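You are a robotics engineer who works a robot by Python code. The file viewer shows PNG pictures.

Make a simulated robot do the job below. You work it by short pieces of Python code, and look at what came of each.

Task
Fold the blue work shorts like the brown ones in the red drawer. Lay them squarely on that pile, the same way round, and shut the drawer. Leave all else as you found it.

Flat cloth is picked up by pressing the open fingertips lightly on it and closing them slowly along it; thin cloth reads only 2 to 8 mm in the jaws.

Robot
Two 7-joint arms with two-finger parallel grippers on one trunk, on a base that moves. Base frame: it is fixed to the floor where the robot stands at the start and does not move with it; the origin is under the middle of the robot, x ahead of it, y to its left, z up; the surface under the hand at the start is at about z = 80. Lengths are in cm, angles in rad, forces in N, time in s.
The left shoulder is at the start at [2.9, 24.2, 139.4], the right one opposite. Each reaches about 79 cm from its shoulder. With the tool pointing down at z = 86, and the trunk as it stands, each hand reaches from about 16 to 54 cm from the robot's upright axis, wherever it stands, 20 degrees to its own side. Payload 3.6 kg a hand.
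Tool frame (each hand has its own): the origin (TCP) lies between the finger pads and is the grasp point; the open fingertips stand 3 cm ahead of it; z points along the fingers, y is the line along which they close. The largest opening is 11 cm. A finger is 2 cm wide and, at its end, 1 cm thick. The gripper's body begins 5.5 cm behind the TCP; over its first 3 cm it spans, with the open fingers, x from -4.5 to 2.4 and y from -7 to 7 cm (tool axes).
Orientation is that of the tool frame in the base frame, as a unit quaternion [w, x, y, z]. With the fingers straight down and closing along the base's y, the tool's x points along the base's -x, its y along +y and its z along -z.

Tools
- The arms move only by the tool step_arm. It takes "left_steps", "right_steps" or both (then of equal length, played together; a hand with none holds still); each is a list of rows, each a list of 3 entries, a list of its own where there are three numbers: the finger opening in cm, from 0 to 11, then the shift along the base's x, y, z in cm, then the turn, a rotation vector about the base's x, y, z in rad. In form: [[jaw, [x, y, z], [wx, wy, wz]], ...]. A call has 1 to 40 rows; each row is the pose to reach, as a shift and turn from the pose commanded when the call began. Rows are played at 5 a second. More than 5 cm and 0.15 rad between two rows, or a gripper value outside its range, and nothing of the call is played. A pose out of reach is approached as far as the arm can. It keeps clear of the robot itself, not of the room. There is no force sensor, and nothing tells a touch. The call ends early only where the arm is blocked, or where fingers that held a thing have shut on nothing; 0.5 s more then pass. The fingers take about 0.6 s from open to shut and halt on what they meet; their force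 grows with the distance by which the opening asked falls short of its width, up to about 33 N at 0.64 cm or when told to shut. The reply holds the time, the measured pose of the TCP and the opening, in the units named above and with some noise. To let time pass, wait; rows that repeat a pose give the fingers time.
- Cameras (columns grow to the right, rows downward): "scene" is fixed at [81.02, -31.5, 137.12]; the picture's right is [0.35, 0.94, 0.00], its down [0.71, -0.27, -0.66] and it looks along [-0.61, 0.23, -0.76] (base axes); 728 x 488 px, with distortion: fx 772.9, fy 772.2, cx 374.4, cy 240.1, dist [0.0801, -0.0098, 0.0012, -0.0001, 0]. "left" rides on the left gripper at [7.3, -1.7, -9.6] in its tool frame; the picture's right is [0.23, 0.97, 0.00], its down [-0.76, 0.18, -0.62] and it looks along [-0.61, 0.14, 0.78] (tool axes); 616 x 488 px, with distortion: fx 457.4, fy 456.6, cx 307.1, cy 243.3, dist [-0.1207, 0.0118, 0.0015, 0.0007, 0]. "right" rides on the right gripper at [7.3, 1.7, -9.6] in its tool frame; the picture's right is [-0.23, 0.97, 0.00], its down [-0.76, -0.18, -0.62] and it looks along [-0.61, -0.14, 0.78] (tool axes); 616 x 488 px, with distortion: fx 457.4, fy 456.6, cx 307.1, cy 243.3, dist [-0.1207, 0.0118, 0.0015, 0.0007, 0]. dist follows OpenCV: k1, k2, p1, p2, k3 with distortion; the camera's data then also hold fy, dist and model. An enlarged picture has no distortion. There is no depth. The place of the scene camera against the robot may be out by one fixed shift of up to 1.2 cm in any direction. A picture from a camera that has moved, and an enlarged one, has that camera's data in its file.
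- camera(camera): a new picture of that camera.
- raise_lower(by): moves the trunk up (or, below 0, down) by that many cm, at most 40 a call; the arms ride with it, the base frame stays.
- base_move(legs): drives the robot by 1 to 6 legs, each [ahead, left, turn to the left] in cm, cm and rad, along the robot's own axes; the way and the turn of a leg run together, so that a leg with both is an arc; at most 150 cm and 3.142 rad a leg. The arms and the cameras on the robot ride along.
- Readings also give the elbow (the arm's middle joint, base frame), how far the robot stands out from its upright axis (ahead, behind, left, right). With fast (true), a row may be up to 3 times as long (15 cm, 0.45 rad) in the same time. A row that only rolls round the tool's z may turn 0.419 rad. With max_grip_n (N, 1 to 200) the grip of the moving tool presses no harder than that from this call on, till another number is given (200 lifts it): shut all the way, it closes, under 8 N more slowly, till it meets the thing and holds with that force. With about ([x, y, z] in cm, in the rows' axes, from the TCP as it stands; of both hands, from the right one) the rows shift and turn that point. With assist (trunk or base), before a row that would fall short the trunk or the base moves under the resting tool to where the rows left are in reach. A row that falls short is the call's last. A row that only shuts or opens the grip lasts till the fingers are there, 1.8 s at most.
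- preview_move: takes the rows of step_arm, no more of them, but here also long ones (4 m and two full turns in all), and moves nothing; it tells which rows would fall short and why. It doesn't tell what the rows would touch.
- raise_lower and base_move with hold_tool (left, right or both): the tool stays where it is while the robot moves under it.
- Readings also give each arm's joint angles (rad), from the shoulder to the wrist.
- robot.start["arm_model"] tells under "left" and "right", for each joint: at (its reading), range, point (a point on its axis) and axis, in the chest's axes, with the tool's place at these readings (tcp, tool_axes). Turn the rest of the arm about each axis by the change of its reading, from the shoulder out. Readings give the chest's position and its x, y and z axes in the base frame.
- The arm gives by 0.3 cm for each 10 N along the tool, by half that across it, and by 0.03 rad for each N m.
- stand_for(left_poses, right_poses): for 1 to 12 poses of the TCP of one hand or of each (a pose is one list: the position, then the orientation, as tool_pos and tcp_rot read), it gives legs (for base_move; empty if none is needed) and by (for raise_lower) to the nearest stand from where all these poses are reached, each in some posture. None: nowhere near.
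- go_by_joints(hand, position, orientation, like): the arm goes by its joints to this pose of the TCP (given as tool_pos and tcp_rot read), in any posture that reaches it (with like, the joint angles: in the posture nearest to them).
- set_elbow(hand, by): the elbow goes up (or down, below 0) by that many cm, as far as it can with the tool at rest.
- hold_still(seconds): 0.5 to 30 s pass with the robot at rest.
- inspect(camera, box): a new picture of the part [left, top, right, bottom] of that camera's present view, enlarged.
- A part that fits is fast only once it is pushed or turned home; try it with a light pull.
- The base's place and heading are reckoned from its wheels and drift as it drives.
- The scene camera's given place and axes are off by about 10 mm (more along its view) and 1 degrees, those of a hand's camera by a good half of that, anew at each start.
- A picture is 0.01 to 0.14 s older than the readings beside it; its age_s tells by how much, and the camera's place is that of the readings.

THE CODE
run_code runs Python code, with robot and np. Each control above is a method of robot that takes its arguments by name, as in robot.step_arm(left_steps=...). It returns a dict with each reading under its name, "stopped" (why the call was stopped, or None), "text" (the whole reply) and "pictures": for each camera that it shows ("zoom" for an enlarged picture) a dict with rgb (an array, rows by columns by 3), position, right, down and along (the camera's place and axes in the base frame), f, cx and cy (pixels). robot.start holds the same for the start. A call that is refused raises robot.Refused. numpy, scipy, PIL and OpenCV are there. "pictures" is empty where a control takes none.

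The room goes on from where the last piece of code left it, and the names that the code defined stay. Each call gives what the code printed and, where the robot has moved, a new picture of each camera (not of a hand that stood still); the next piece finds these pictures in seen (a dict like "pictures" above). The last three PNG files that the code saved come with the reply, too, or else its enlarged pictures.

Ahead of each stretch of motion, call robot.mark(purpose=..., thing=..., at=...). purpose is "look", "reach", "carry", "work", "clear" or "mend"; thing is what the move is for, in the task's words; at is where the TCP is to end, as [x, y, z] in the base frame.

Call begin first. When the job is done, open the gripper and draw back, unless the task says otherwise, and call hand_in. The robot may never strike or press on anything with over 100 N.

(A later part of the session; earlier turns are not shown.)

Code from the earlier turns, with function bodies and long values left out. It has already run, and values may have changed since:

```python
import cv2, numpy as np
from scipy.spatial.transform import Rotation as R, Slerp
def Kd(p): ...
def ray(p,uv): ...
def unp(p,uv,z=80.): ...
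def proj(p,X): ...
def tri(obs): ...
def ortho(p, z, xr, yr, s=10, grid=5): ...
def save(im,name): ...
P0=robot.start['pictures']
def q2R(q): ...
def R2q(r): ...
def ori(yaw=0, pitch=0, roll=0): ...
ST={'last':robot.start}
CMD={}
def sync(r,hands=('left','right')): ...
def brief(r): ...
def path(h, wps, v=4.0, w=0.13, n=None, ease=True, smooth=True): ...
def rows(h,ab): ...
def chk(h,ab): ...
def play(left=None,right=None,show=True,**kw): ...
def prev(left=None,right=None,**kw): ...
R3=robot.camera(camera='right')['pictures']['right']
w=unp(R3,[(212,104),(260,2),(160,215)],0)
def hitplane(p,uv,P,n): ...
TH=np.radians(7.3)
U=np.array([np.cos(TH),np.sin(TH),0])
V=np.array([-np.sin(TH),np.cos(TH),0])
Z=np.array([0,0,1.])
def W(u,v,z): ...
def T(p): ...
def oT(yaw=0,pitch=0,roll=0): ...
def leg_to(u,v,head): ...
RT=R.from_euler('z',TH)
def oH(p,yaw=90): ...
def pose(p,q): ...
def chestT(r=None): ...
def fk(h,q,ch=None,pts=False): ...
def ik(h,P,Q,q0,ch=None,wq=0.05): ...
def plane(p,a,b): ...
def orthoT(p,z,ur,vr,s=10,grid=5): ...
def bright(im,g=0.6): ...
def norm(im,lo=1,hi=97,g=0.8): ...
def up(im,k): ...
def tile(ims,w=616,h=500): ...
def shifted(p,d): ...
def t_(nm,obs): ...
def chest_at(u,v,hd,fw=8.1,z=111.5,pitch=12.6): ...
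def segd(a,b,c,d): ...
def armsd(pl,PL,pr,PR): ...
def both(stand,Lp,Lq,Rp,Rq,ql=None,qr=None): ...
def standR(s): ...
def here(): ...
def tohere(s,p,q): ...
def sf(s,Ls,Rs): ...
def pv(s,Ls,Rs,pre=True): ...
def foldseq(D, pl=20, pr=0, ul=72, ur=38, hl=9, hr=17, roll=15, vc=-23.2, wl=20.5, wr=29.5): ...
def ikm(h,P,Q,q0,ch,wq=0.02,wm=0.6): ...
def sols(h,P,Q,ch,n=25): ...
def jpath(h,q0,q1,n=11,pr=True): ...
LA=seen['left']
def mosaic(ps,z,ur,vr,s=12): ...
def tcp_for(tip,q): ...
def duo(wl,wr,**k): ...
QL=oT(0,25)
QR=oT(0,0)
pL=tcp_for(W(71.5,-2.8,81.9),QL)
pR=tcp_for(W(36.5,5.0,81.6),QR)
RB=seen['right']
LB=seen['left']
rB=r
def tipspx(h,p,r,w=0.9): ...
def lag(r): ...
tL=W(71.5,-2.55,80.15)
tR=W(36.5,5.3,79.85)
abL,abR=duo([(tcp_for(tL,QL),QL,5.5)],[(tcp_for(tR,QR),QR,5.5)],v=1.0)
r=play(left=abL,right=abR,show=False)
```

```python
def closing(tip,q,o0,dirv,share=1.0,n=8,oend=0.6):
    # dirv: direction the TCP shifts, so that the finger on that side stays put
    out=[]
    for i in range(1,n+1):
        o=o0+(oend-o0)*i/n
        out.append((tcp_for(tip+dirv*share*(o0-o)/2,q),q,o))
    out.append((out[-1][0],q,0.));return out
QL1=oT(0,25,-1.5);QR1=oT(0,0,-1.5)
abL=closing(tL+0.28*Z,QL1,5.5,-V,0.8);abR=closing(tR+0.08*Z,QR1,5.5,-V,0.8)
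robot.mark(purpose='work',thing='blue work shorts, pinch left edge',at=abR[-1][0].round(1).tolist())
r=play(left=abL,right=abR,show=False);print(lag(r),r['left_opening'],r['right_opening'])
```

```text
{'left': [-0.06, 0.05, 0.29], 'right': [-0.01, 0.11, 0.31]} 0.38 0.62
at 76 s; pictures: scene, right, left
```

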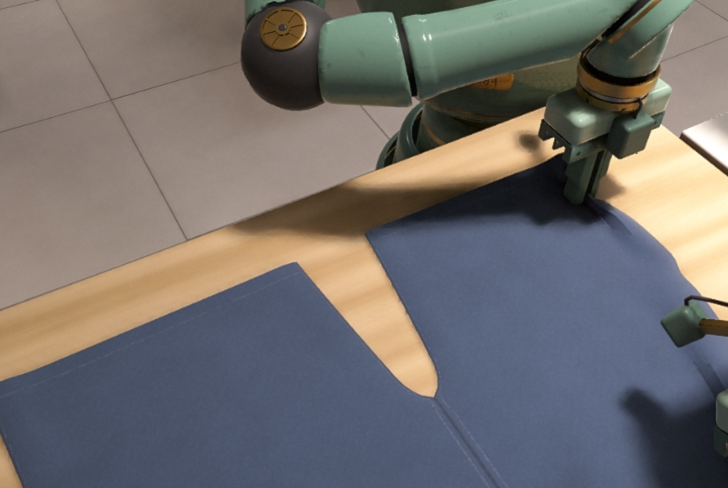

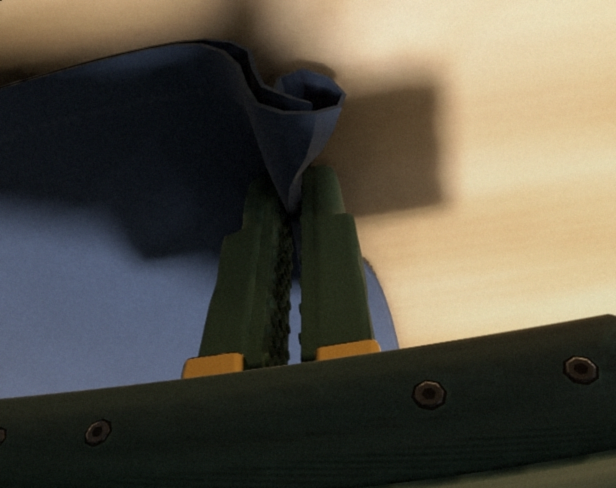

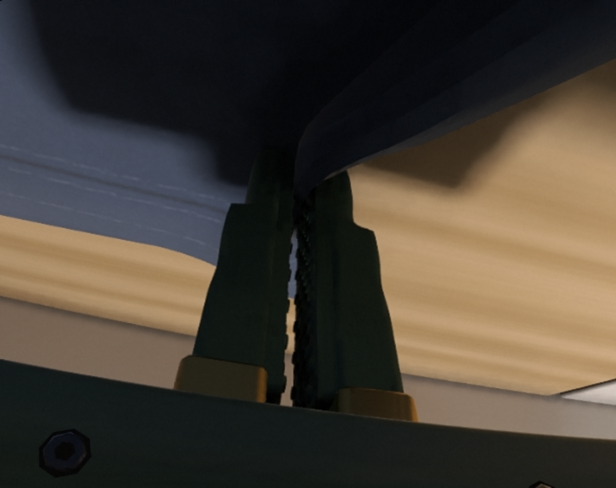

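```python
def tips(r=None):
    r=r or ST['last']
    return {h:T(np.array(r[h+'_tool_pos'])+3*q2R(r[h+'_tcp_rot']).apply([0,0,1])).round(1).tolist() for h in('left','right')}
print(tips())
QL2=oT(0,25,0);QR2=oT(0,0,0)
wl=[(tcp_for(W(71.5,-5.6,84.5),QL2),QL2,0),(tcp_for(W(71.5,-10.5,90.8),QL2),QL2,0)]
wr=[(tcp_for(W(36.5,1.3,87.5),QR2),QR2,0),(tcp_for(W(36.5,-10.0,100.3),QR2),QR2,0)]
from scipy.interpolate import PchipInterpolator
def sync2(wl,wr,ts,n):
    # both hands pass their way points at the same fractions ts
    out=[]
    tt=np.linspace(0,1,1001);a=min(0.4,2./n);vel=np.minimum(1,np.minimum(tt,1-tt)/a+0.25);S=np.cumsum(vel);S=(S-S[0])/(S[-1]-S[0]);u=np.interp(np.arange(1,n+1)/n,tt,S)
    for h,w in(('left',wl),('right',wr)):
        c=[0]+list(ts);P=np.array([CMD[h][0]]+[a[0] for a in w]);Q=R.concatenate([CMD[h][1]]+[a[1] for a in w]);J=[CMD[h][2]]+[a[2] for a in w]
        pp=PchipInterpolator(c,P)(u);qq=Slerp(c,Q)(np.clip(u,0,1));jj=np.interp(u,c,J)
        out.append([(pp[i],qq[i],float(jj[i])) for i in range(n)])
    return out
abL,abR=sync2(wl,wr,[0.35,1],13)
r=prev(left=abL,right=abR)
if 'every row' in r['text']:
    robot.mark(purpose='work',thing='blue work shorts, fold left half over',at=abR[-1][0].round(1).tolist())
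    r=play(left=abL,right=abR);print(tips())
```

```text
{'left': [71.5, -4.5, 80.7], 'right': [36.5, 3.5, 80.2]}
L (13, np.float64(1.08), 0.006)
R (13, np.float64(2.42), 0.006)
every row is in reach
t 78.6 stopped: None
  left [71.01, -1.44, 93.53] [0.217, -0.061, 0.974, 0.013] open 0.38 q [1.702, 0.483, -1.429, 1.335, 1.682, -1.981, 2.149] elb [55.21, 25.5, 108.89]
  right [37.54, -5.33, 103.23] [0.001, -0.065, 0.998, -0.001] open 0.43 q [1.864, 0.183, -1.279, 1.861, 2.59, -2.334, 1.885] elb [23.5, -29.31, 114.08]
  base [3.39, 15.44, -0.557] chest [10.0, 11.12, 111.48] travel [-22.8, 53.5] out [70.0, 31.0, 43.0, 33.0]
{'left': [71.5, -10.5, 90.8], 'right': [36.6, -10.1, 100.2]}
at 79 s; pictures: scene, right, left
```

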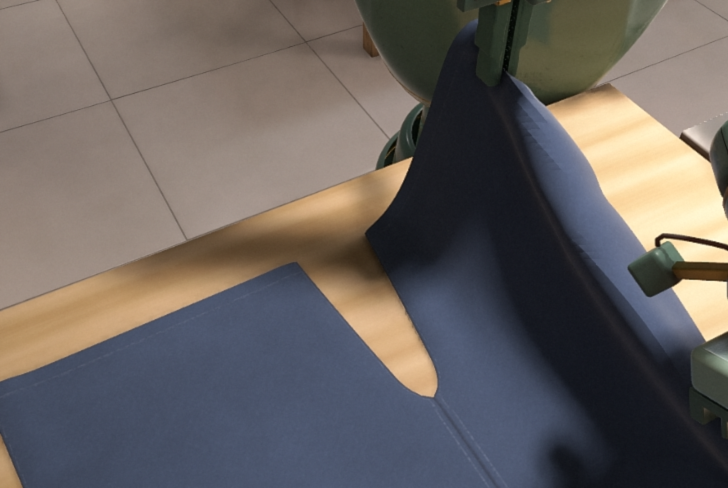

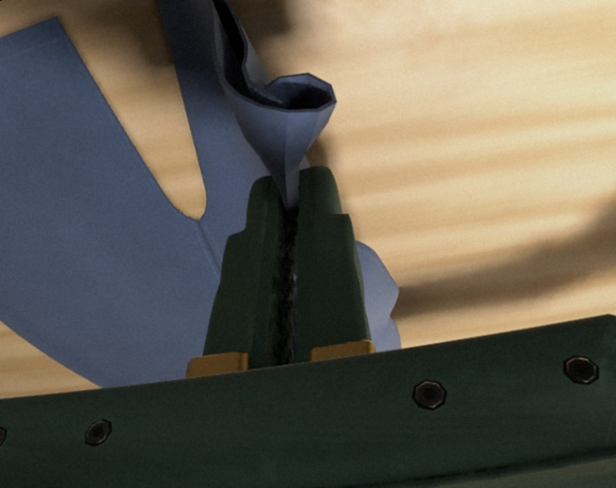

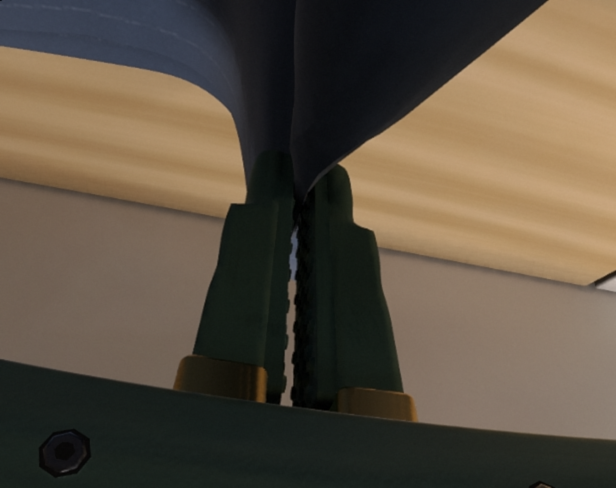

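```python
print('cam',T(R3['position']).round(1),'wall',T(w).round(1))
print('frame bar',T(hitplane(R3,[(452,68),(395,48),(287,181)],W(0,-83.5,0),V)).round(1))
for vh in(-82,-79,-76):
    hp=hitplane(R3,[(288,184)],W(0,vh,0),V)[0];zb=hp[2]
    c=T(unp(R3,[(233,61),(187,167),(160,230)],zb));print(vh,T(hp).round(1),c.round(1).tolist())
    vp=c[:,1].mean()
    print('   edge1',T(hitplane(R3,[(337,2),(392,345)],W(0,vp,0),V)).round(1).tolist(),'handles',T(hitplane(R3,[(385,70),(440,335),(229,268),(175,332)],W(0,vp-2,0),V)).round(1).tolist())
save(up(norm(R3['rgb'][::-1,::-1],0,99,0.7),2),'r3b.png')
```

```text
cam [ 10.9 -47.2 113.1] wall [[-110.9  -82.3    0. ]
 [ -65.8  -83.1    0. ]
 [-197.4  -79.6    0. ]]
frame bar [[-15.  -83.5  74.7]
 [-22.8 -83.5  63.3]
 [-60.6 -83.5  62.9]]
-82 [-57.3 -82.   65.8] [[-31.0, -62.2, 65.8], [-57.1, -62.2, 65.8], [-83.1, -62.0, 65.8]]
   edge1 [[-7.3, -62.1, 83.2], [-8.3, -62.1, 108.7]] handles [[-6.2, -64.1, 90.6], [-6.7, -64.1, 108.6], [-40.9, -64.1, 91.4], [-75.4, -64.1, 90.9]]
-79 [-51.4 -79.   69.9] [[-27.3, -60.9, 69.9], [-51.3, -60.9, 69.9], [-75.0, -60.7, 69.9]]
   edge1 [[-5.7, -60.8, 85.7], [-6.6, -60.8, 109.1]] handles [[-4.9, -62.8, 92.3], [-5.4, -62.8, 108.9], [-37.0, -62.8, 93.0], [-68.9, -62.8, 92.6]]
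-76 [-45.5 -76.   74. ] [[-23.7, -59.6, 74.0], [-45.4, -59.6, 74.0], [-66.9, -59.4, 74.0]]
   edge1 [[-4.1, -59.5, 88.3], [-5.0, -59.5, 109.5]] handles [[-3.6, -61.5, 94.0], [-4.0, -61.5, 109.3], [-33.1, -61.5, 94.7], [-62.3, -61.5, 94.3]]
at 79 s; pictures: r3b.png
```

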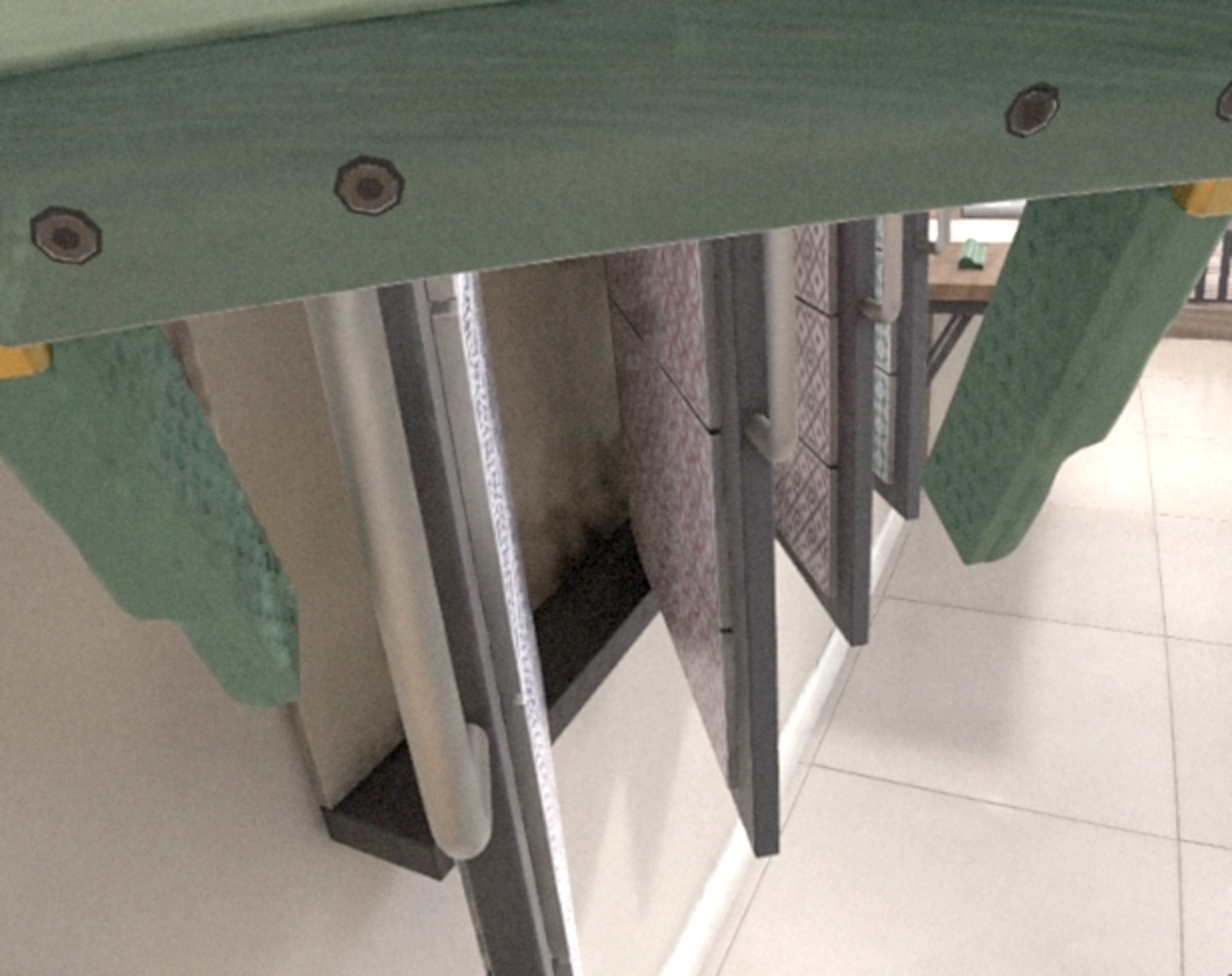

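```python
x,y,h=ST['last']['robot x, y, heading'];b0=T([x,y,0]);S2=(b0[0],b0[1]-22,np.degrees(h-TH));print(S2)
QL3=oT(0,33,0);QR3=oT(0,-8,0)
Ls=[(tcp_for(W(71.5,-38,87.5),oT(0,30)),oT(0,30)),(tcp_for(W(71.5,-43.2,81.5),QL3),QL3)]
Rs=[(tcp_for(W(36.5,-42,93),oT(0,-5)),oT(0,-5)),(tcp_for(W(36.5,-51,81.3),QR3),QR3)]
tx=pv(S2,Ls,Rs);print(tx)
if 'every row' in tx:
    lg=leg_to(S2[0],S2[1],h);print(lg)
    robot.mark(purpose='work',thing='blue work shorts, fold left half over',at=(CMD['right'][0]-22*V).round(1).tolist())
    r=robot.base_move(legs=[lg]);sync(r);brief(r);print(tips(),T(r['right_elbow']).round(1),T([*r['robot x, y, heading'][:2],0]).round(1))
```

```text
(np.float64(5.324399717185052), np.float64(-7.11589882956852), np.float64(-39.213749188786856))
every row is in reach
[13.908735430042553, -17.045441582343326, 0.0]
t 81.7 stopped: None
  left [73.9, -23.05, 93.45] [0.217, -0.062, 0.974, 0.013] open 0.38 q [1.702, 0.482, -1.429, 1.335, 1.681, -1.979, 2.149] elb [58.01, 3.9, 108.88]
  right [40.43, -26.96, 103.25] [0.001, -0.066, 0.998, -0.001] open 0.43 q [1.864, 0.183, -1.279, 1.861, 2.59, -2.334, 1.885] elb [26.51, -50.89, 114.19]
  base [6.16, -6.61, -0.559] chest [12.86, -10.56, 111.48] travel [-22.8, 53.5] out [70.0, 30.0, 43.0, 33.0]
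{'left': [71.6, -32.3, 90.7], 'right': [36.7, -31.9, 100.3]} [ 19.8 -53.8 114.2] [ 5.3 -7.3  0. ]
at 82 s; pictures: scene, right, left
```

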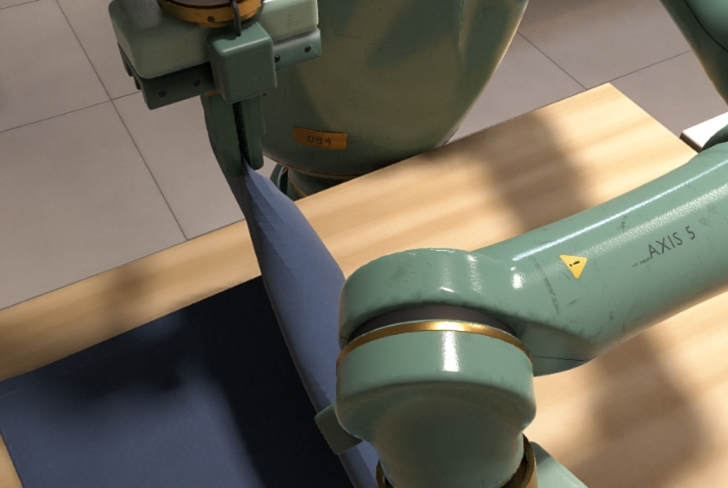

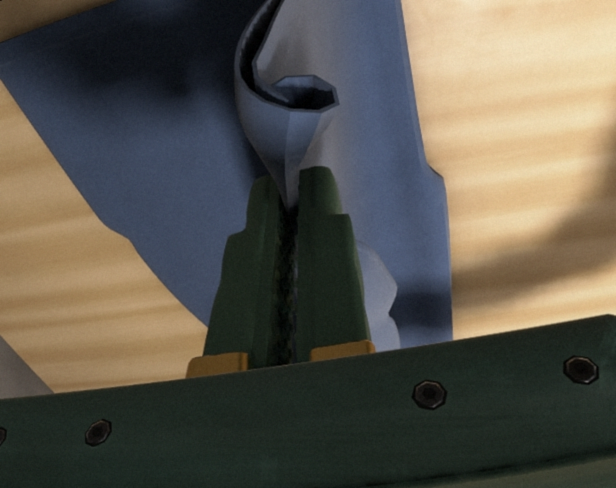

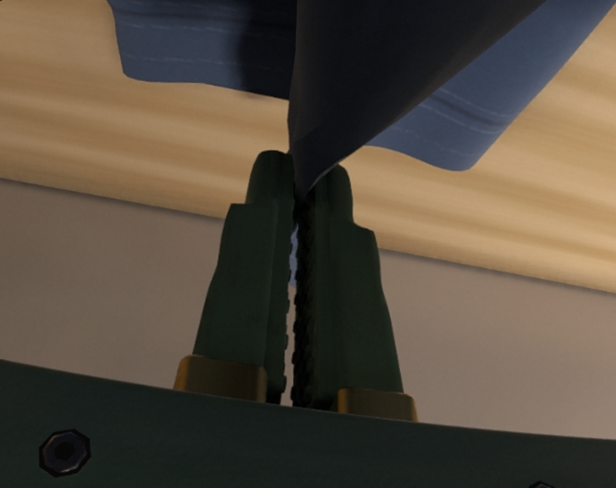

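```python
RC=seen['right'];LC=seen['left']
print('lower edge',T(unp(RC,[(1,66),(50,146),(105,225),(132,242),(205,327)],80.2)).round(1))
print('fold',T(unp(RC,[(401,2),(425,160),(444,180),(452,335)],80.8)).round(1))
print('waist corner',T(unp(LC,[(125,76),(106,2)],81.5)).round(1),T(unp(LC,[(470,168),(612,5)],81)).round(1))
print('scene',T(unp(seen['scene'],[(0,381),(0,435),(22,486)],80.2)).round(1),T(unp(P0['scene'],[(0,377),(0,452),(13,486)],80.2)).round(1))
```

```text
lower edge [[ 33.2 -54.5  80.2]
 [ 40.3 -54.3  80.2]
 [ 48.7 -53.6  80.2]
 [ 51.1 -52.   80.2]
 [ 63.8 -49.5  80.2]]
fold [[ 36.1 -25.6  80.8]
 [ 48.2 -25.   80.8]
 [ 50.4 -23.6  80.8]
 [ 70.4 -23.5  80.8]]
waist corner [[ 78.7 -41.7  81.5]
 [ 74.1 -42.   81.5]] [[ 80.8 -20.7  81. ]
 [ 68.3 -20.7  81. ]]
scene [[ 31.9 -52.9  80.2]
 [ 36.9 -53.8  80.2]
 [ 41.9 -53.1  80.2]] [[ 31.5 -52.8  80.2]
 [ 38.3 -54.1  80.2]
 [ 41.6 -53.7  80.2]]
at 82 s; pictures: none, as the robot has not moved
```

```python
for h in('left','right'): CMD[h][2]=0.
def tp(u,v,z,q,j=0): return (tcp_for(W(u,v,z),q),q,j)
wl=[tp(71.5,-35.6,87.2,oT(0,26,8)),tp(71.5,-37.8,83.6,oT(0,27,14)),tp(71.5,-38.4,81.8,oT(0,27,16))]
wr=[tp(36.6,-41.2,94.8,oT(0,-3,4)),tp(36.6,-47.4,86.2,oT(0,-5,8)),tp(36.6,-49.0,81.6,oT(0,-5,9))]
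abL,abR=sync2(wl,wr,[0.4,0.8,1],15)
r=prev(left=abL,right=abR)
if 'every row' in r['text']:
    robot.mark(purpose='work',thing='blue work shorts, lay left half on right',at=abR[-1][0].round(1).tolist())
    r=play(left=abL,right=abR);print(tips(),T(r['right_elbow']).round(1),lag(r))
```

```text
L (15, np.float64(0.97), 0.026)
R (15, np.float64(2.04), 0.016)
left hand would fall short: row 14, 15 (row 14: the arm is stretched; short by 0.7 cm and 0.017 rad; the last pose is in reach with the trunk moved by -15.0 cm; with assist the robot looks for a place from which the rows are in reach)
at 82 s; pictures: scene
```

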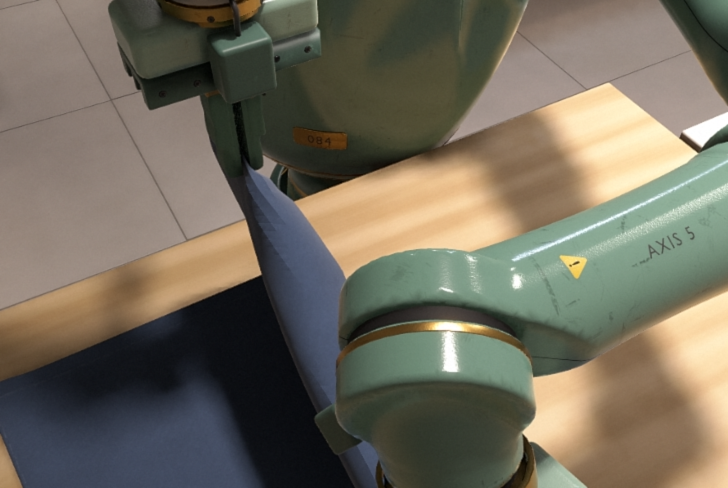

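```python
wl=[tp(71.5,-35.6,87.2,oT(0,27,3)),tp(71.5,-37.8,83.6,oT(0,29,5)),tp(71.5,-38.4,81.9,oT(0,30,6))]
abL,abR=sync2(wl,wr,[0.4,0.8,1],15)
r=prev(left=abL,right=abR)
if 'every row' in r['text']:
    robot.mark(purpose='work',thing='blue work shorts, lay left half on right',at=abR[-1][0].round(1).tolist())
    r=play(left=abL,right=abR);print(tips(),T(r['right_elbow']).round(1),lag(r))
```

```text
L (15, np.float64(0.93), 0.011)
R (15, np.float64(2.04), 0.016)
every row is in reach
t 85.7 stopped: None
  left [74.28, -29.42, 84.6] [0.255, -0.075, 0.962, 0.064] open 0.38 q [1.583, 0.136, -1.511, 0.846, 1.421, -1.792, 2.04] elb [53.91, -6.0, 104.81]
  right [42.83, -44.32, 84.63] [-0.046, -0.059, 0.995, 0.072] open 0.46 q [1.279, 0.463, -1.077, 1.592, 2.14, -2.327, 1.187] elb [17.61, -55.61, 98.09]
  base [6.16, -6.59, -0.559] chest [12.82, -10.5, 111.52] travel [-22.8, 53.5] out [74.0, 30.0, 32.0, 43.0]
{'left': [71.4, -38.3, 82.0], 'right': [36.6, -49.0, 81.7]} [ 10.4 -57.4  98.1] {'left': [-0.07, 0.09, 0.12], 'right': [-0.01, 0.07, 0.08]}
at 86 s; pictures: scene, right, left
```

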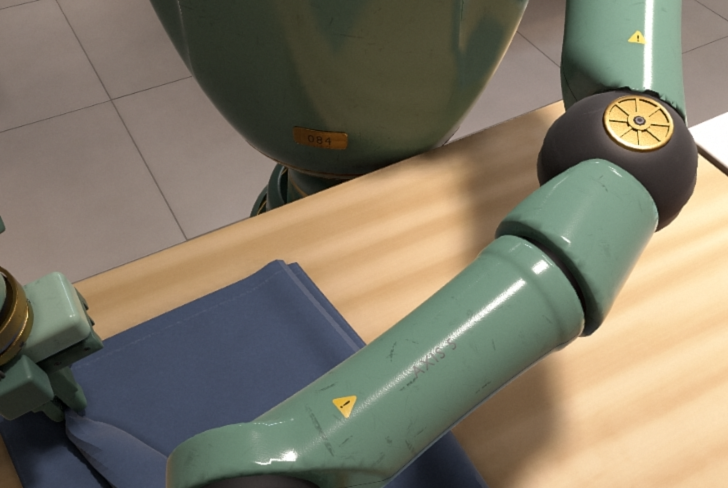

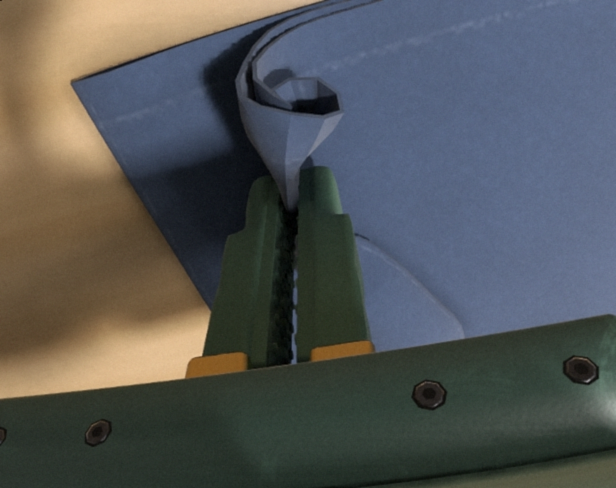

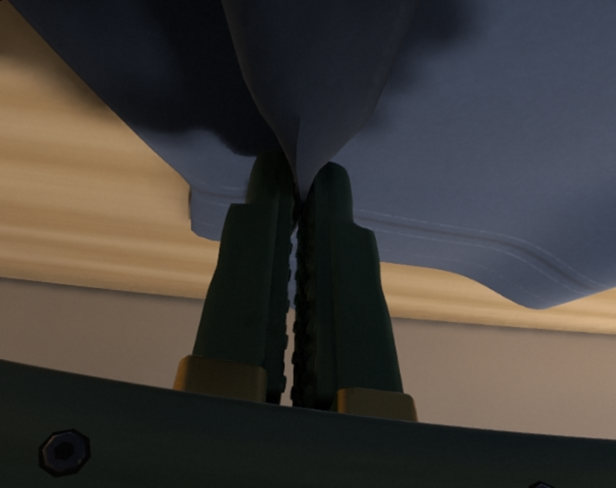

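```python
wl=[tp(71.5,-41.6,82.0,oT(0,30,-3),6.5)];wr=[tp(36.6,-52.2,81.7,oT(0,-5,0),6.5)]
abL,abR=sync2(wl,wr,[1],5)
abL=[(p,q,max(j,1.6)) for p,q,j in abL];abR=[(p,q,max(j,1.6)) for p,q,j in abR]
robot.mark(purpose='clear',thing='blue work shorts',at=abR[-1][0].round(1).tolist())
r=play(left=abL,right=abR);print(tips(),T(r['right_elbow']).round(1))
```

```text
t 87.1 stopped: None
  left [74.63, -32.18, 84.69] [0.258, -0.054, 0.965, -0.008] open 6.48 q [1.576, 0.141, -1.487, 0.859, 1.34, -1.611, 1.95] elb [54.0, -5.79, 104.61]
  right [43.17, -47.05, 84.69] [-0.044, -0.063, 0.997, -0.002] open 6.45 q [1.314, 0.473, -1.121, 1.592, 2.059, -2.368, 1.189] elb [17.7, -56.0, 98.87]
  base [6.16, -6.59, -0.559] chest [12.82, -10.53, 111.52] travel [-22.8, 53.5] out [76.0, 30.0, 32.0, 44.0]
{'left': [71.4, -41.6, 82.1], 'right': [36.6, -52.1, 81.7]} [ 10.4 -57.8  98.9]
at 87 s; pictures: scene, right, left
```

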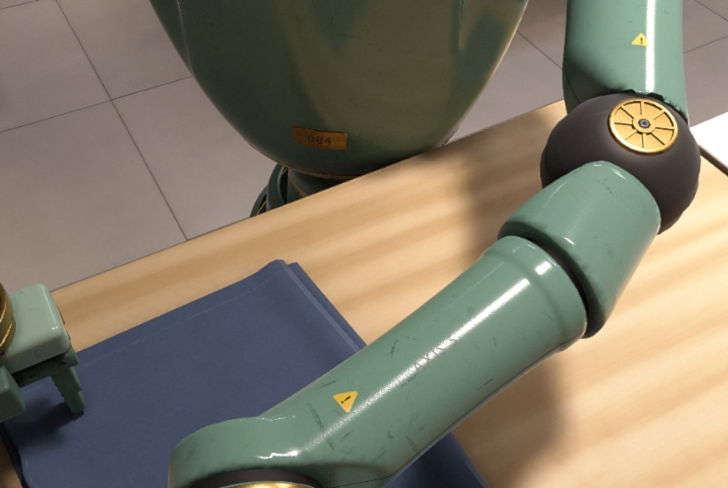

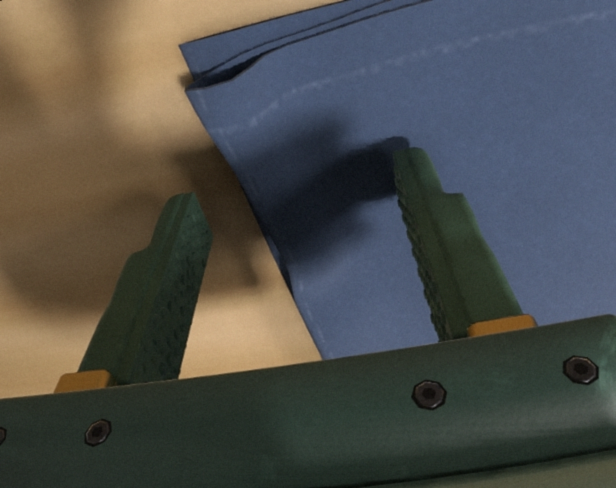

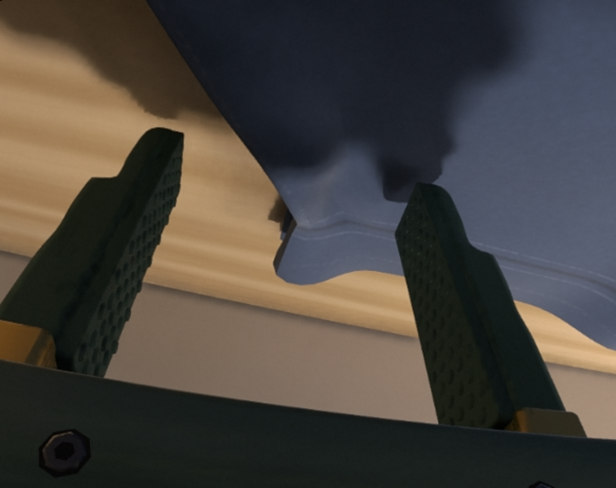

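```python
wl=[(W(69.5,-41.6,89),oT(-8,27,-3),7.),(W(63,-40,97),oT(-75,0,0),7.)]
wr=[(W(37.5,-52,89),oT(4,-4,0),7.),(W(40,-52,97),oT(45,0,0),7.)]
abL,abR=sync2(wl,wr,[0.22,1],14)
r=prev(left=abL,right=abR)
if 'every row' in r['text']:
    robot.mark(purpose='reach',thing='blue work shorts, cross fold line',at=W(46,-35,97).round(1).tolist())
    r=play(left=abL,right=abR,show=False);print(T(r['right_elbow']).round(1),r['stopped'])
    if not r['stopped']:
        S3=(-8,-19.5,0)
        lg=leg_to(S3[0],S3[1],TH);print(lg)
        r=robot.base_move(legs=[lg]);sync(r);brief(r);print(tips(),T(r['right_elbow']).round(1),T([*r['robot x, y, heading'][:2],0]).round(1))
```

```text
L (14, np.float64(1.6), 0.123)
R (14, np.float64(1.56), 0.072)
every row is in reach
[ 13.4 -58.7 106.9] None
[-8.557014290248198, -16.25171889261206, 0.6864090353955861]
t 93.3 stopped: None
  left [58.27, -0.92, 96.99] [0.001, 0.245, 0.969, -0.003] open 7.07 q [1.756, 0.141, -1.246, 0.817, 2.114, -2.215, 0.808] elb [32.11, 10.71, 110.89]
  right [51.12, -25.82, 96.95] [-0.001, 0.717, -0.697, 0.002] open 7.05 q [1.607, 0.436, -1.141, 1.548, 2.34, -2.466, 0.531] elb [37.7, -49.79, 106.89]
  base [-5.89, -20.0, 0.127] chest [2.54, -19.17, 111.52] travel [-22.8, 53.5] out [71.0, 31.0, 33.0, 42.0]
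{'left': [57.7, -8.3, 94.0], 'right': [47.4, -32.1, 94.0]} [ 31.1 -54.2 106.9] [ -8.4 -19.1   0. ]
at 93 s; pictures: scene, right, left
```

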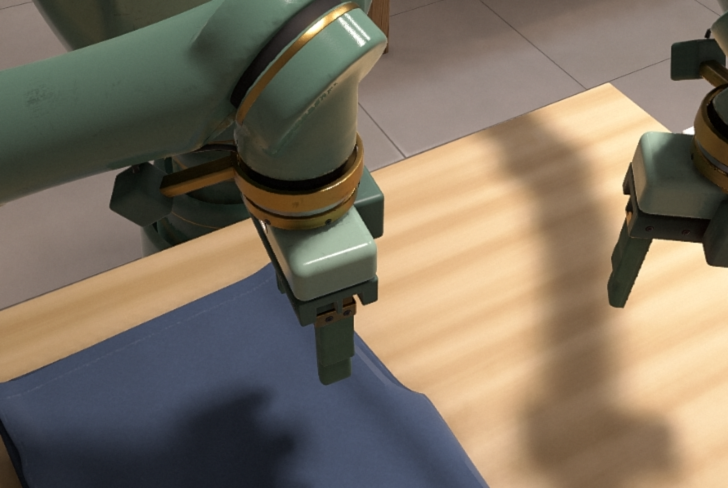

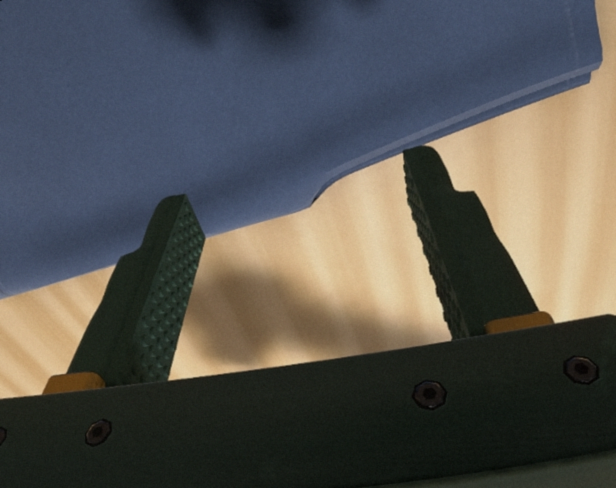

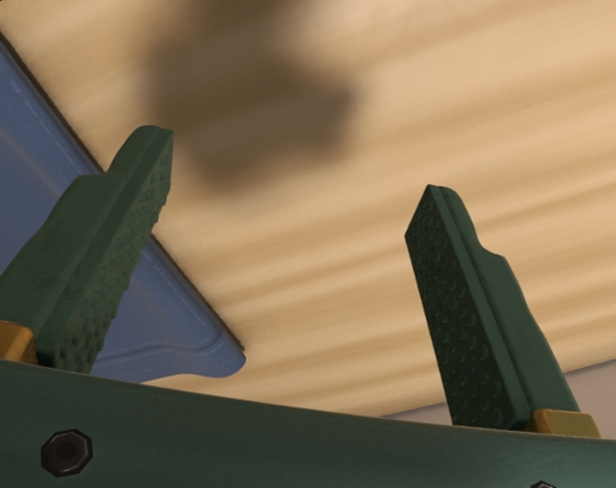

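```python
RD=seen['right'];LD=seen['left'];SD=seen['scene']
save(mosaic([RD,LD,SD],80.6,(20,90),(-60,-12),s=10),'m.png')
print('R',T(unp(RD,[(590,82),(602,66),(312,206),(330,180),(2,296)],80.5)).round(1))
print('L',T(unp(LD,[(244,360),(228,376),(150,383),(2,32)],80.8)).round(1))
print('S',T(unp(SD,[(424,394),(486,487),(270,264),(2,384)],80.6)).round(1))
t_('crotch',[(RD,(312,206)),(SD,(424,394))])
```

```text
R [[ 31.7 -25.9  80.5]
 [ 31.  -26.7  80.5]
 [ 50.4 -22.6  80.5]
 [ 48.6 -24.1  80.5]
 [ 78.6 -22.5  80.5]]
L [[ 80.4 -24.1  80.8]
 [ 82.  -26.7  80.8]
 [ 80.3 -34.7  80.8]
 [ 49.1 -23.5  80.8]]
S [[ 49.8 -22.8  80.6]
 [ 58.8 -22.7  80.6]
 [ 31.1 -28.6  80.6]
 [ 32.5 -52.7  80.6]]
crotch [ 50.2 -23.1  81.3] [0.03, 0.03]
at 93 s; pictures: m.png
```

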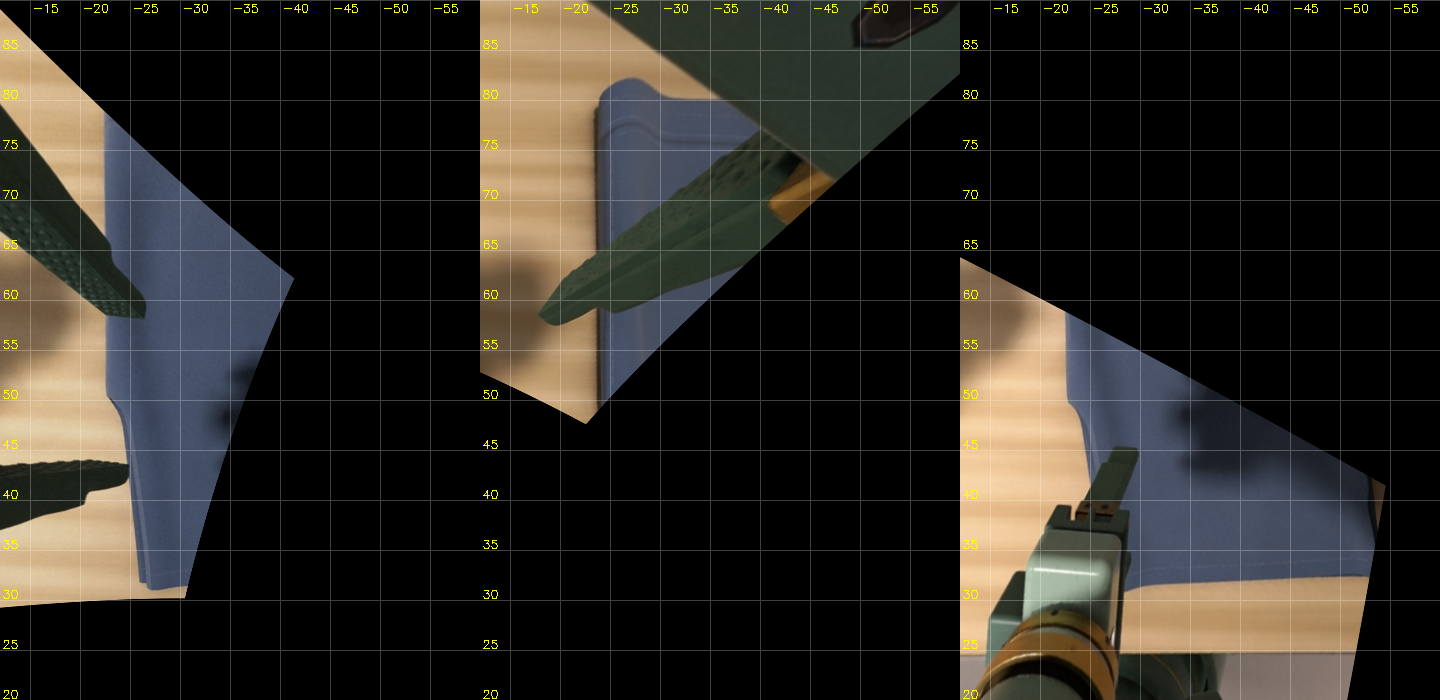

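```python
def oP(side,lean=0,pitch=0,yaw=0):
    # closing along u; lean: fingers point inward; pitch: fingers point away from the robot
    y=-90 if side=='left' else 90
    return RT*R.from_euler('z',yaw,degrees=True)*R.from_euler('y',-pitch,degrees=True)*ori(y,lean)
UF=52.2;vl,vr=-30.2,-46.5
seqL=[tp(UF,vl,83,oP('left',17)),tp(UF,vl,80.5,oP('left',17)),tp(52,vl+3,92,oP('left',17)),tp(51,vl+19.5,101,oP('left',17)),tp(46,vl+19.5,97.5,oP('left',17,8)),tp(38,vl+19.5,93,oP('left',17,16)),tp(31,vl+19.5,87.5,oP('left',17,24)),tp(24.5,vl+19.5,82,oP('left',17,30))]
seqR=[tp(UF,vr,83,oP('right')),tp(UF,vr,80.5,oP('right')),tp(52,vr+3,92,oP('right')),tp(51,vr+19.5,101,oP('right')),tp(46,vr+19.5,97.5,oP('right',0,8)),tp(38,vr+19.5,93,oP('right',0,16)),tp(31,vr+19.5,87.5,oP('right',0,24)),tp(24.5,vr+19.5,82,oP('right',0,30))]
r=prev(left=seqL,right=seqR)
```

```text
L (8, np.float64(24.39), 0.988)
R (8, np.float64(18.82), 0.14)
left hand would fall short: row 7, 8 (row 7: joint 4 at its end (1 is at the shoulder); short by 1.7 cm and 0.035 rad; the last pose is in reach with the trunk moved by 10.0 cm; with assist the robot looks for a place from which the rows are in reach)
right hand would fall short: row 8 (row 8: joint 4 at its end (1 is at the shoulder); short by 5.3 cm and 0.07 rad; the last pose is in reach with the trunk moved by 10.0 cm; with assist the robot looks for a place from which the rows are in reach)
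at 93 s; pictures: scene
```

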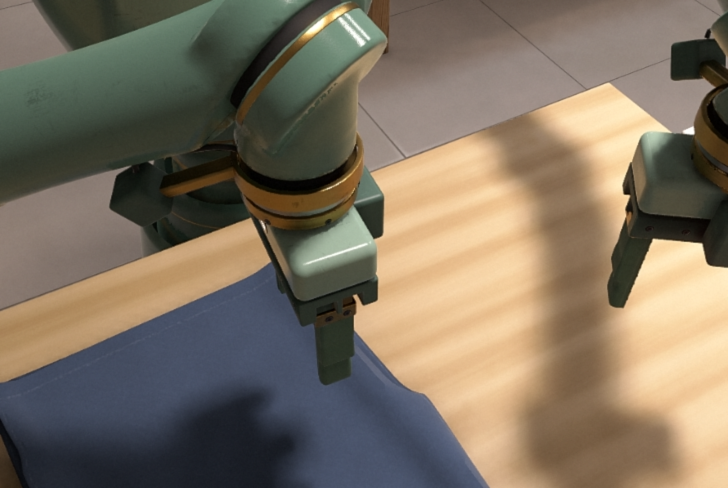

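```python
QLp,QRp=oP('left',17),oP('right')
wl=[tp(UF+0.3,vl+2.5,88,oP('left',15,0,6),7.2),tp(UF,vl,83,QLp,7.2),tp(UF,vl,80.7,QLp,7.2)]
wr=[tp(UF-0.2,vr+0.5,88,QRp,7.2),tp(UF,vr,83,QRp,7.2),tp(UF,vr,80.2,QRp,7.2)]
abL,abR=sync2(wl,wr,[0.6,0.8,1],17)
r=prev(left=abL,right=abR)
if 'every row' in r['text']:
    robot.mark(purpose='reach',thing='blue work shorts, cross fold line',at=abR[-1][0].round(1).tolist())
    r=play(left=abL,right=abR);print(tips(),T(r['right_elbow']).round(1),lag(r))
```

```text
L (17, np.float64(2.64), 0.092)
R (17, np.float64(2.25), 0.01)
every row is in reach
t 97.0 stopped: None
  left [55.43, -22.53, 83.65] [0.111, 0.652, 0.744, -0.097] open 7.07 q [1.449, -0.227, -1.115, 0.672, 1.665, -1.681, -0.264] elb [30.81, -0.8, 102.29]
  right [57.68, -39.53, 83.69] [-0.002, 0.75, -0.661, 0.002] open 7.05 q [1.227, 0.569, -0.855, 1.321, 1.805, -2.234, -0.257] elb [33.3, -54.61, 98.0]
  base [-5.89, -19.97, 0.127] chest [2.42, -19.12, 111.5] travel [-22.8, 53.5] out [66.0, 31.0, 31.0, 47.0]
{'left': [52.1, -30.3, 80.8], 'right': [52.2, -46.5, 80.7]} [ 26.1 -58.4  98. ] {'left': [-0.08, -0.07, 0.08], 'right': [-0.01, -0.04, 0.49]}
at 97 s; pictures: scene, right, left
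```

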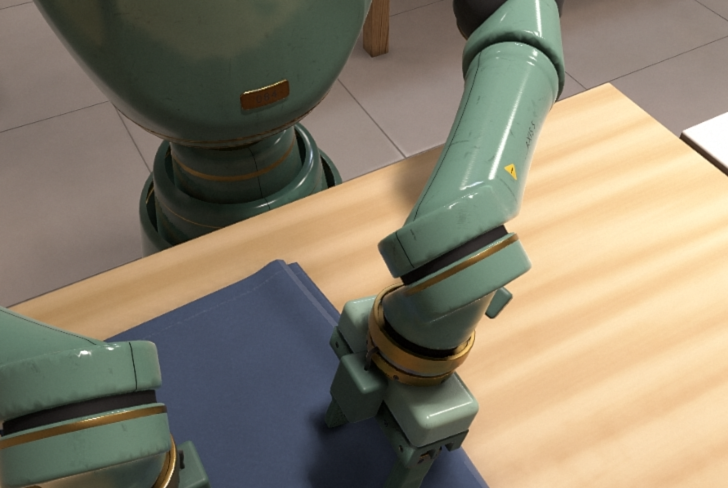

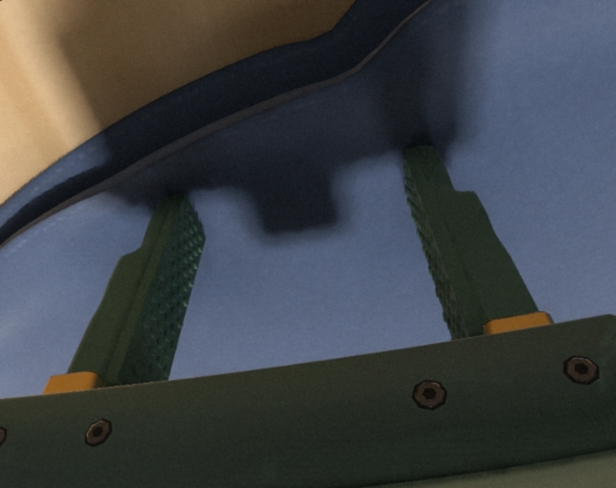

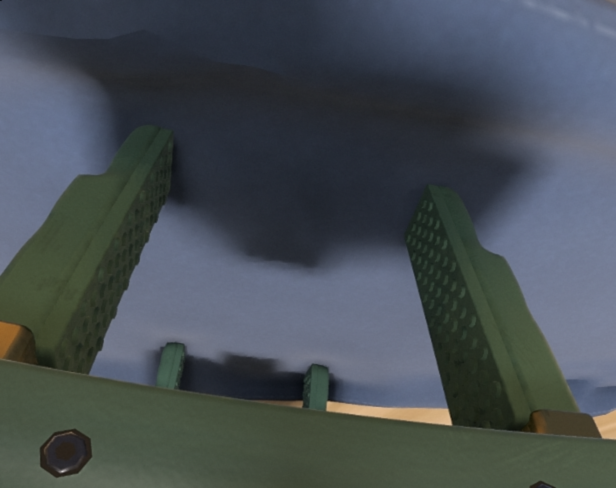

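```python
tL=W(UF,vl,80.35);tR=W(UF,vr,80.3)
abL=[(tcp_for(tL,QLp),QLp,7.2)]+closing(tL,QLp,7.2,U,0,n=6,oend=1.3)
abR=[(tcp_for(tR,QRp),QRp,7.2)]+closing(tR,QRp,7.2,U,0,n=6,oend=1.3)
robot.mark(purpose='work',thing='blue work shorts, pinch cross fold line',at=abR[-1][0].round(1).tolist())
r=play(left=abL,right=abR,show=False);print(r['t'],lag(r),r['left_opening'],r['right_opening'])
```

```text
105.0 {'left': [-0.07, -0.09, 0.42], 'right': [-0.03, 0.04, 0.51]} 0.89 0.86
at 105 s; pictures: scene, right, left
```

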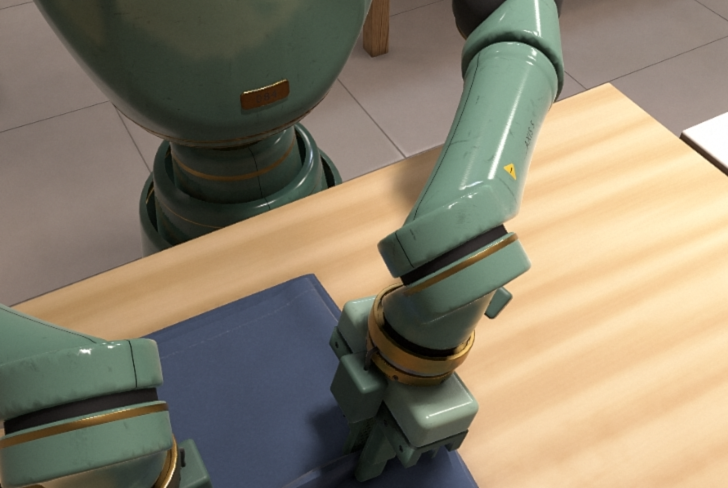

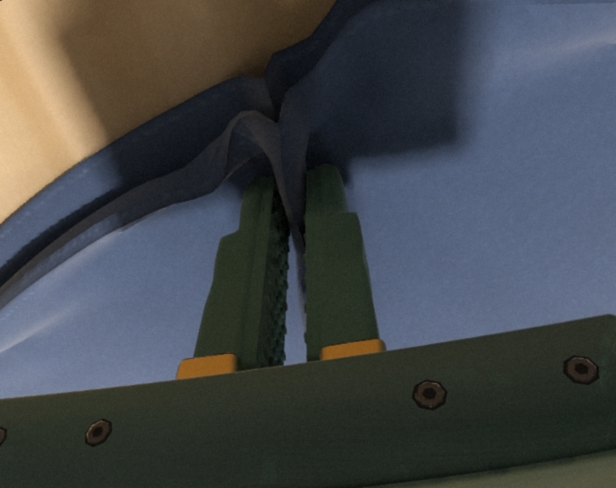

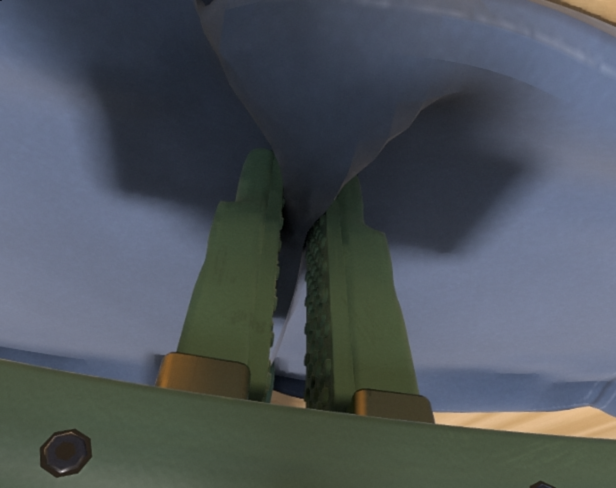

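```python
SH=19.5
wl=[tp(52.4,vl+0.7,88,oP('left',17,3)),tp(53.5,vl+7,97,oP('left',17,14)),tp(55,vl+SH,100.5,oP('left',17,25))]
wr=[tp(52.4,vr+0.7,88,oP('right',0,3)),tp(53.5,vr+7,97,oP('right',0,14)),tp(55,vr+SH,100.5,oP('right',0,25))]
abL,abR=sync2(wl,wr,[0.27,0.6,1],19)
r=prev(left=abL,right=abR)
if 'every row' in r['text']:
    robot.mark(purpose='work',thing='blue work shorts, fold legs under',at=abR[-1][0].round(1).tolist())
    r=play(left=abL,right=abR);print(tips(),T(r['right_elbow']).round(1),lag(r))
```

```text
L (19, np.float64(2.08), 0.033)
R (19, np.float64(2.08), 0.033)
every row is in reach
t 110.0 stopped: None
  left [54.55, -2.88, 103.15] [0.248, 0.662, 0.704, 0.064] open 0.78 q [1.583, 0.459, -0.984, 1.609, 1.799, -1.927, -0.017] elb [28.39, 20.29, 106.59]
  right [56.76, -19.88, 103.24] [-0.162, 0.732, -0.646, 0.144] open 0.78 q [1.627, 0.265, -1.021, 1.513, 1.815, -2.346, 0.295] elb [38.51, -44.71, 107.49]
  base [-5.89, -19.97, 0.127] chest [2.52, -19.08, 111.49] travel [-22.8, 53.5] out [65.0, 31.0, 43.0, 37.0]
{'left': [54.9, -10.7, 100.5], 'right': [55.0, -26.9, 100.5]} [ 32.5 -49.2 107.5] {'left': [-0.05, 0.03, 0.05], 'right': [0.04, 0.07, 0.02]}
at 110 s; pictures: scene, right, left
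```

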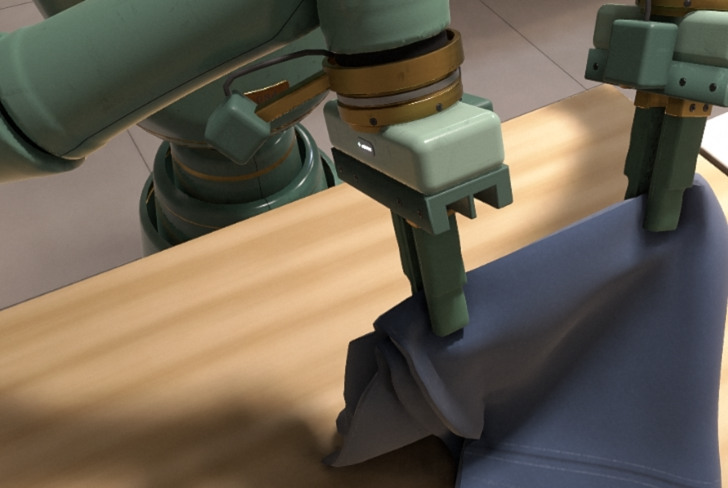

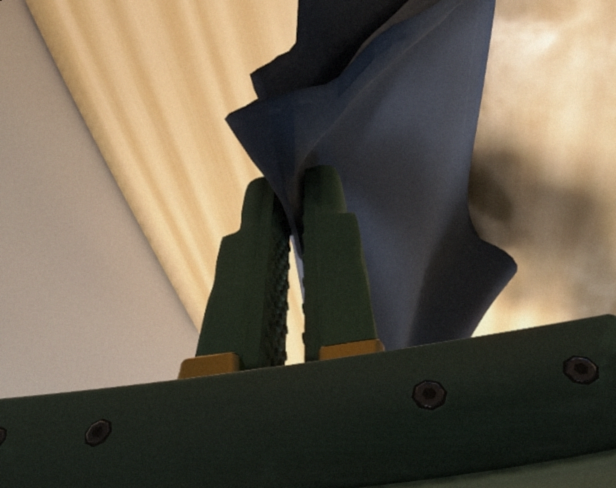

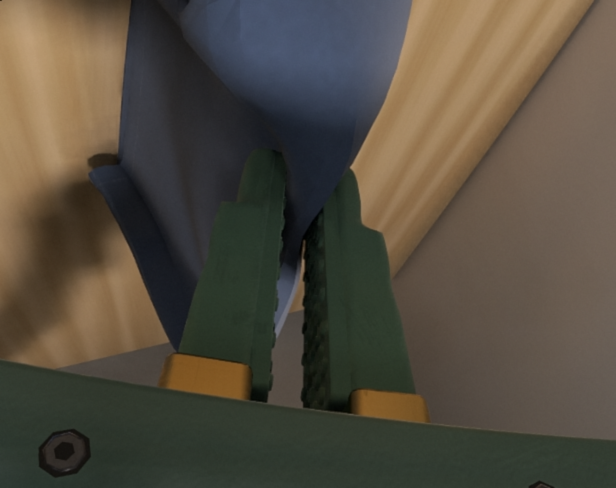

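```python
RE=seen['right'];LE=seen['left'];SE=seen['scene']
for nm,p,uvs in [('L',LE,[(90,176),(120,160),(130,2),(185,350),(100,158)]),('R',RE,[(517,266),(470,225),(470,340),(495,2),(226,118),(251,76)]),('S',SE,[(333,466),(460,445),(640,470),(482,437),(350,342),(375,324)])]:
    print(nm,'cam',T(p['position']).round(1))
    for z in(80.3,84,90): print('  z',z,T(unp(p,uvs,z))[:,:2].round(1).tolist())
save(np.hstack([up(norm(RE['rgb'],0,90,0.6),1.3),up(norm(LE['rgb'],0,98,0.6),1.3)]),'rl.png')
z=robot.inspect(camera='scene',box=[300,170,728,488])['pictures']['zoom'];save(up(norm(z['rgb'],0,80,0.6),1.5),'zs.png')
```

```text
L cam [ 49.3  -0.  108.8]
  z 80.3 [[47.3, -31.4], [50.0, -30.0], [51.9, -15.9], [55.4, -79.0], [48.4, -29.4]]
  z 84 [[47.6, -27.4], [49.9, -26.1], [51.5, -13.8], [54.6, -68.8], [48.6, -25.6]]
  z 90 [[48.0, -20.8], [49.8, -19.8], [51.0, -10.5], [53.3, -52.2], [48.7, -19.4]]
R cam [ 48.  -34.2 111.2]
  z 80.3 [[49.6, -5.6], [53.6, -9.6], [53.7, 5.6], [51.5, -27.1], [74.7, -19.8], [70.6, -23.5]]
  z 84 [[49.4, -9.0], [52.9, -12.6], [53.0, 0.9], [51.1, -27.9], [71.5, -21.5], [67.9, -24.8]]
  z 90 [[49.1, -14.6], [51.8, -17.3], [51.9, -6.9], [50.4, -29.3], [66.3, -24.3], [63.5, -26.9]]
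S cam [ 76.4 -41.5 137.1]
  z 80.3 [[51.8, -32.1], [54.9, -22.5], [62.9, -11.4], [55.1, -20.6], [42.3, -25.8], [41.6, -23.0]]
  z 84 [[53.4, -32.7], [56.3, -23.7], [63.8, -13.4], [56.5, -21.9], [44.5, -26.8], [43.9, -24.2]]
  z 90 [[56.0, -33.7], [58.6, -25.7], [65.2, -16.6], [58.8, -24.2], [48.1, -28.5], [47.6, -26.2]]
at 111 s; pictures: rl.png, zs.png
```

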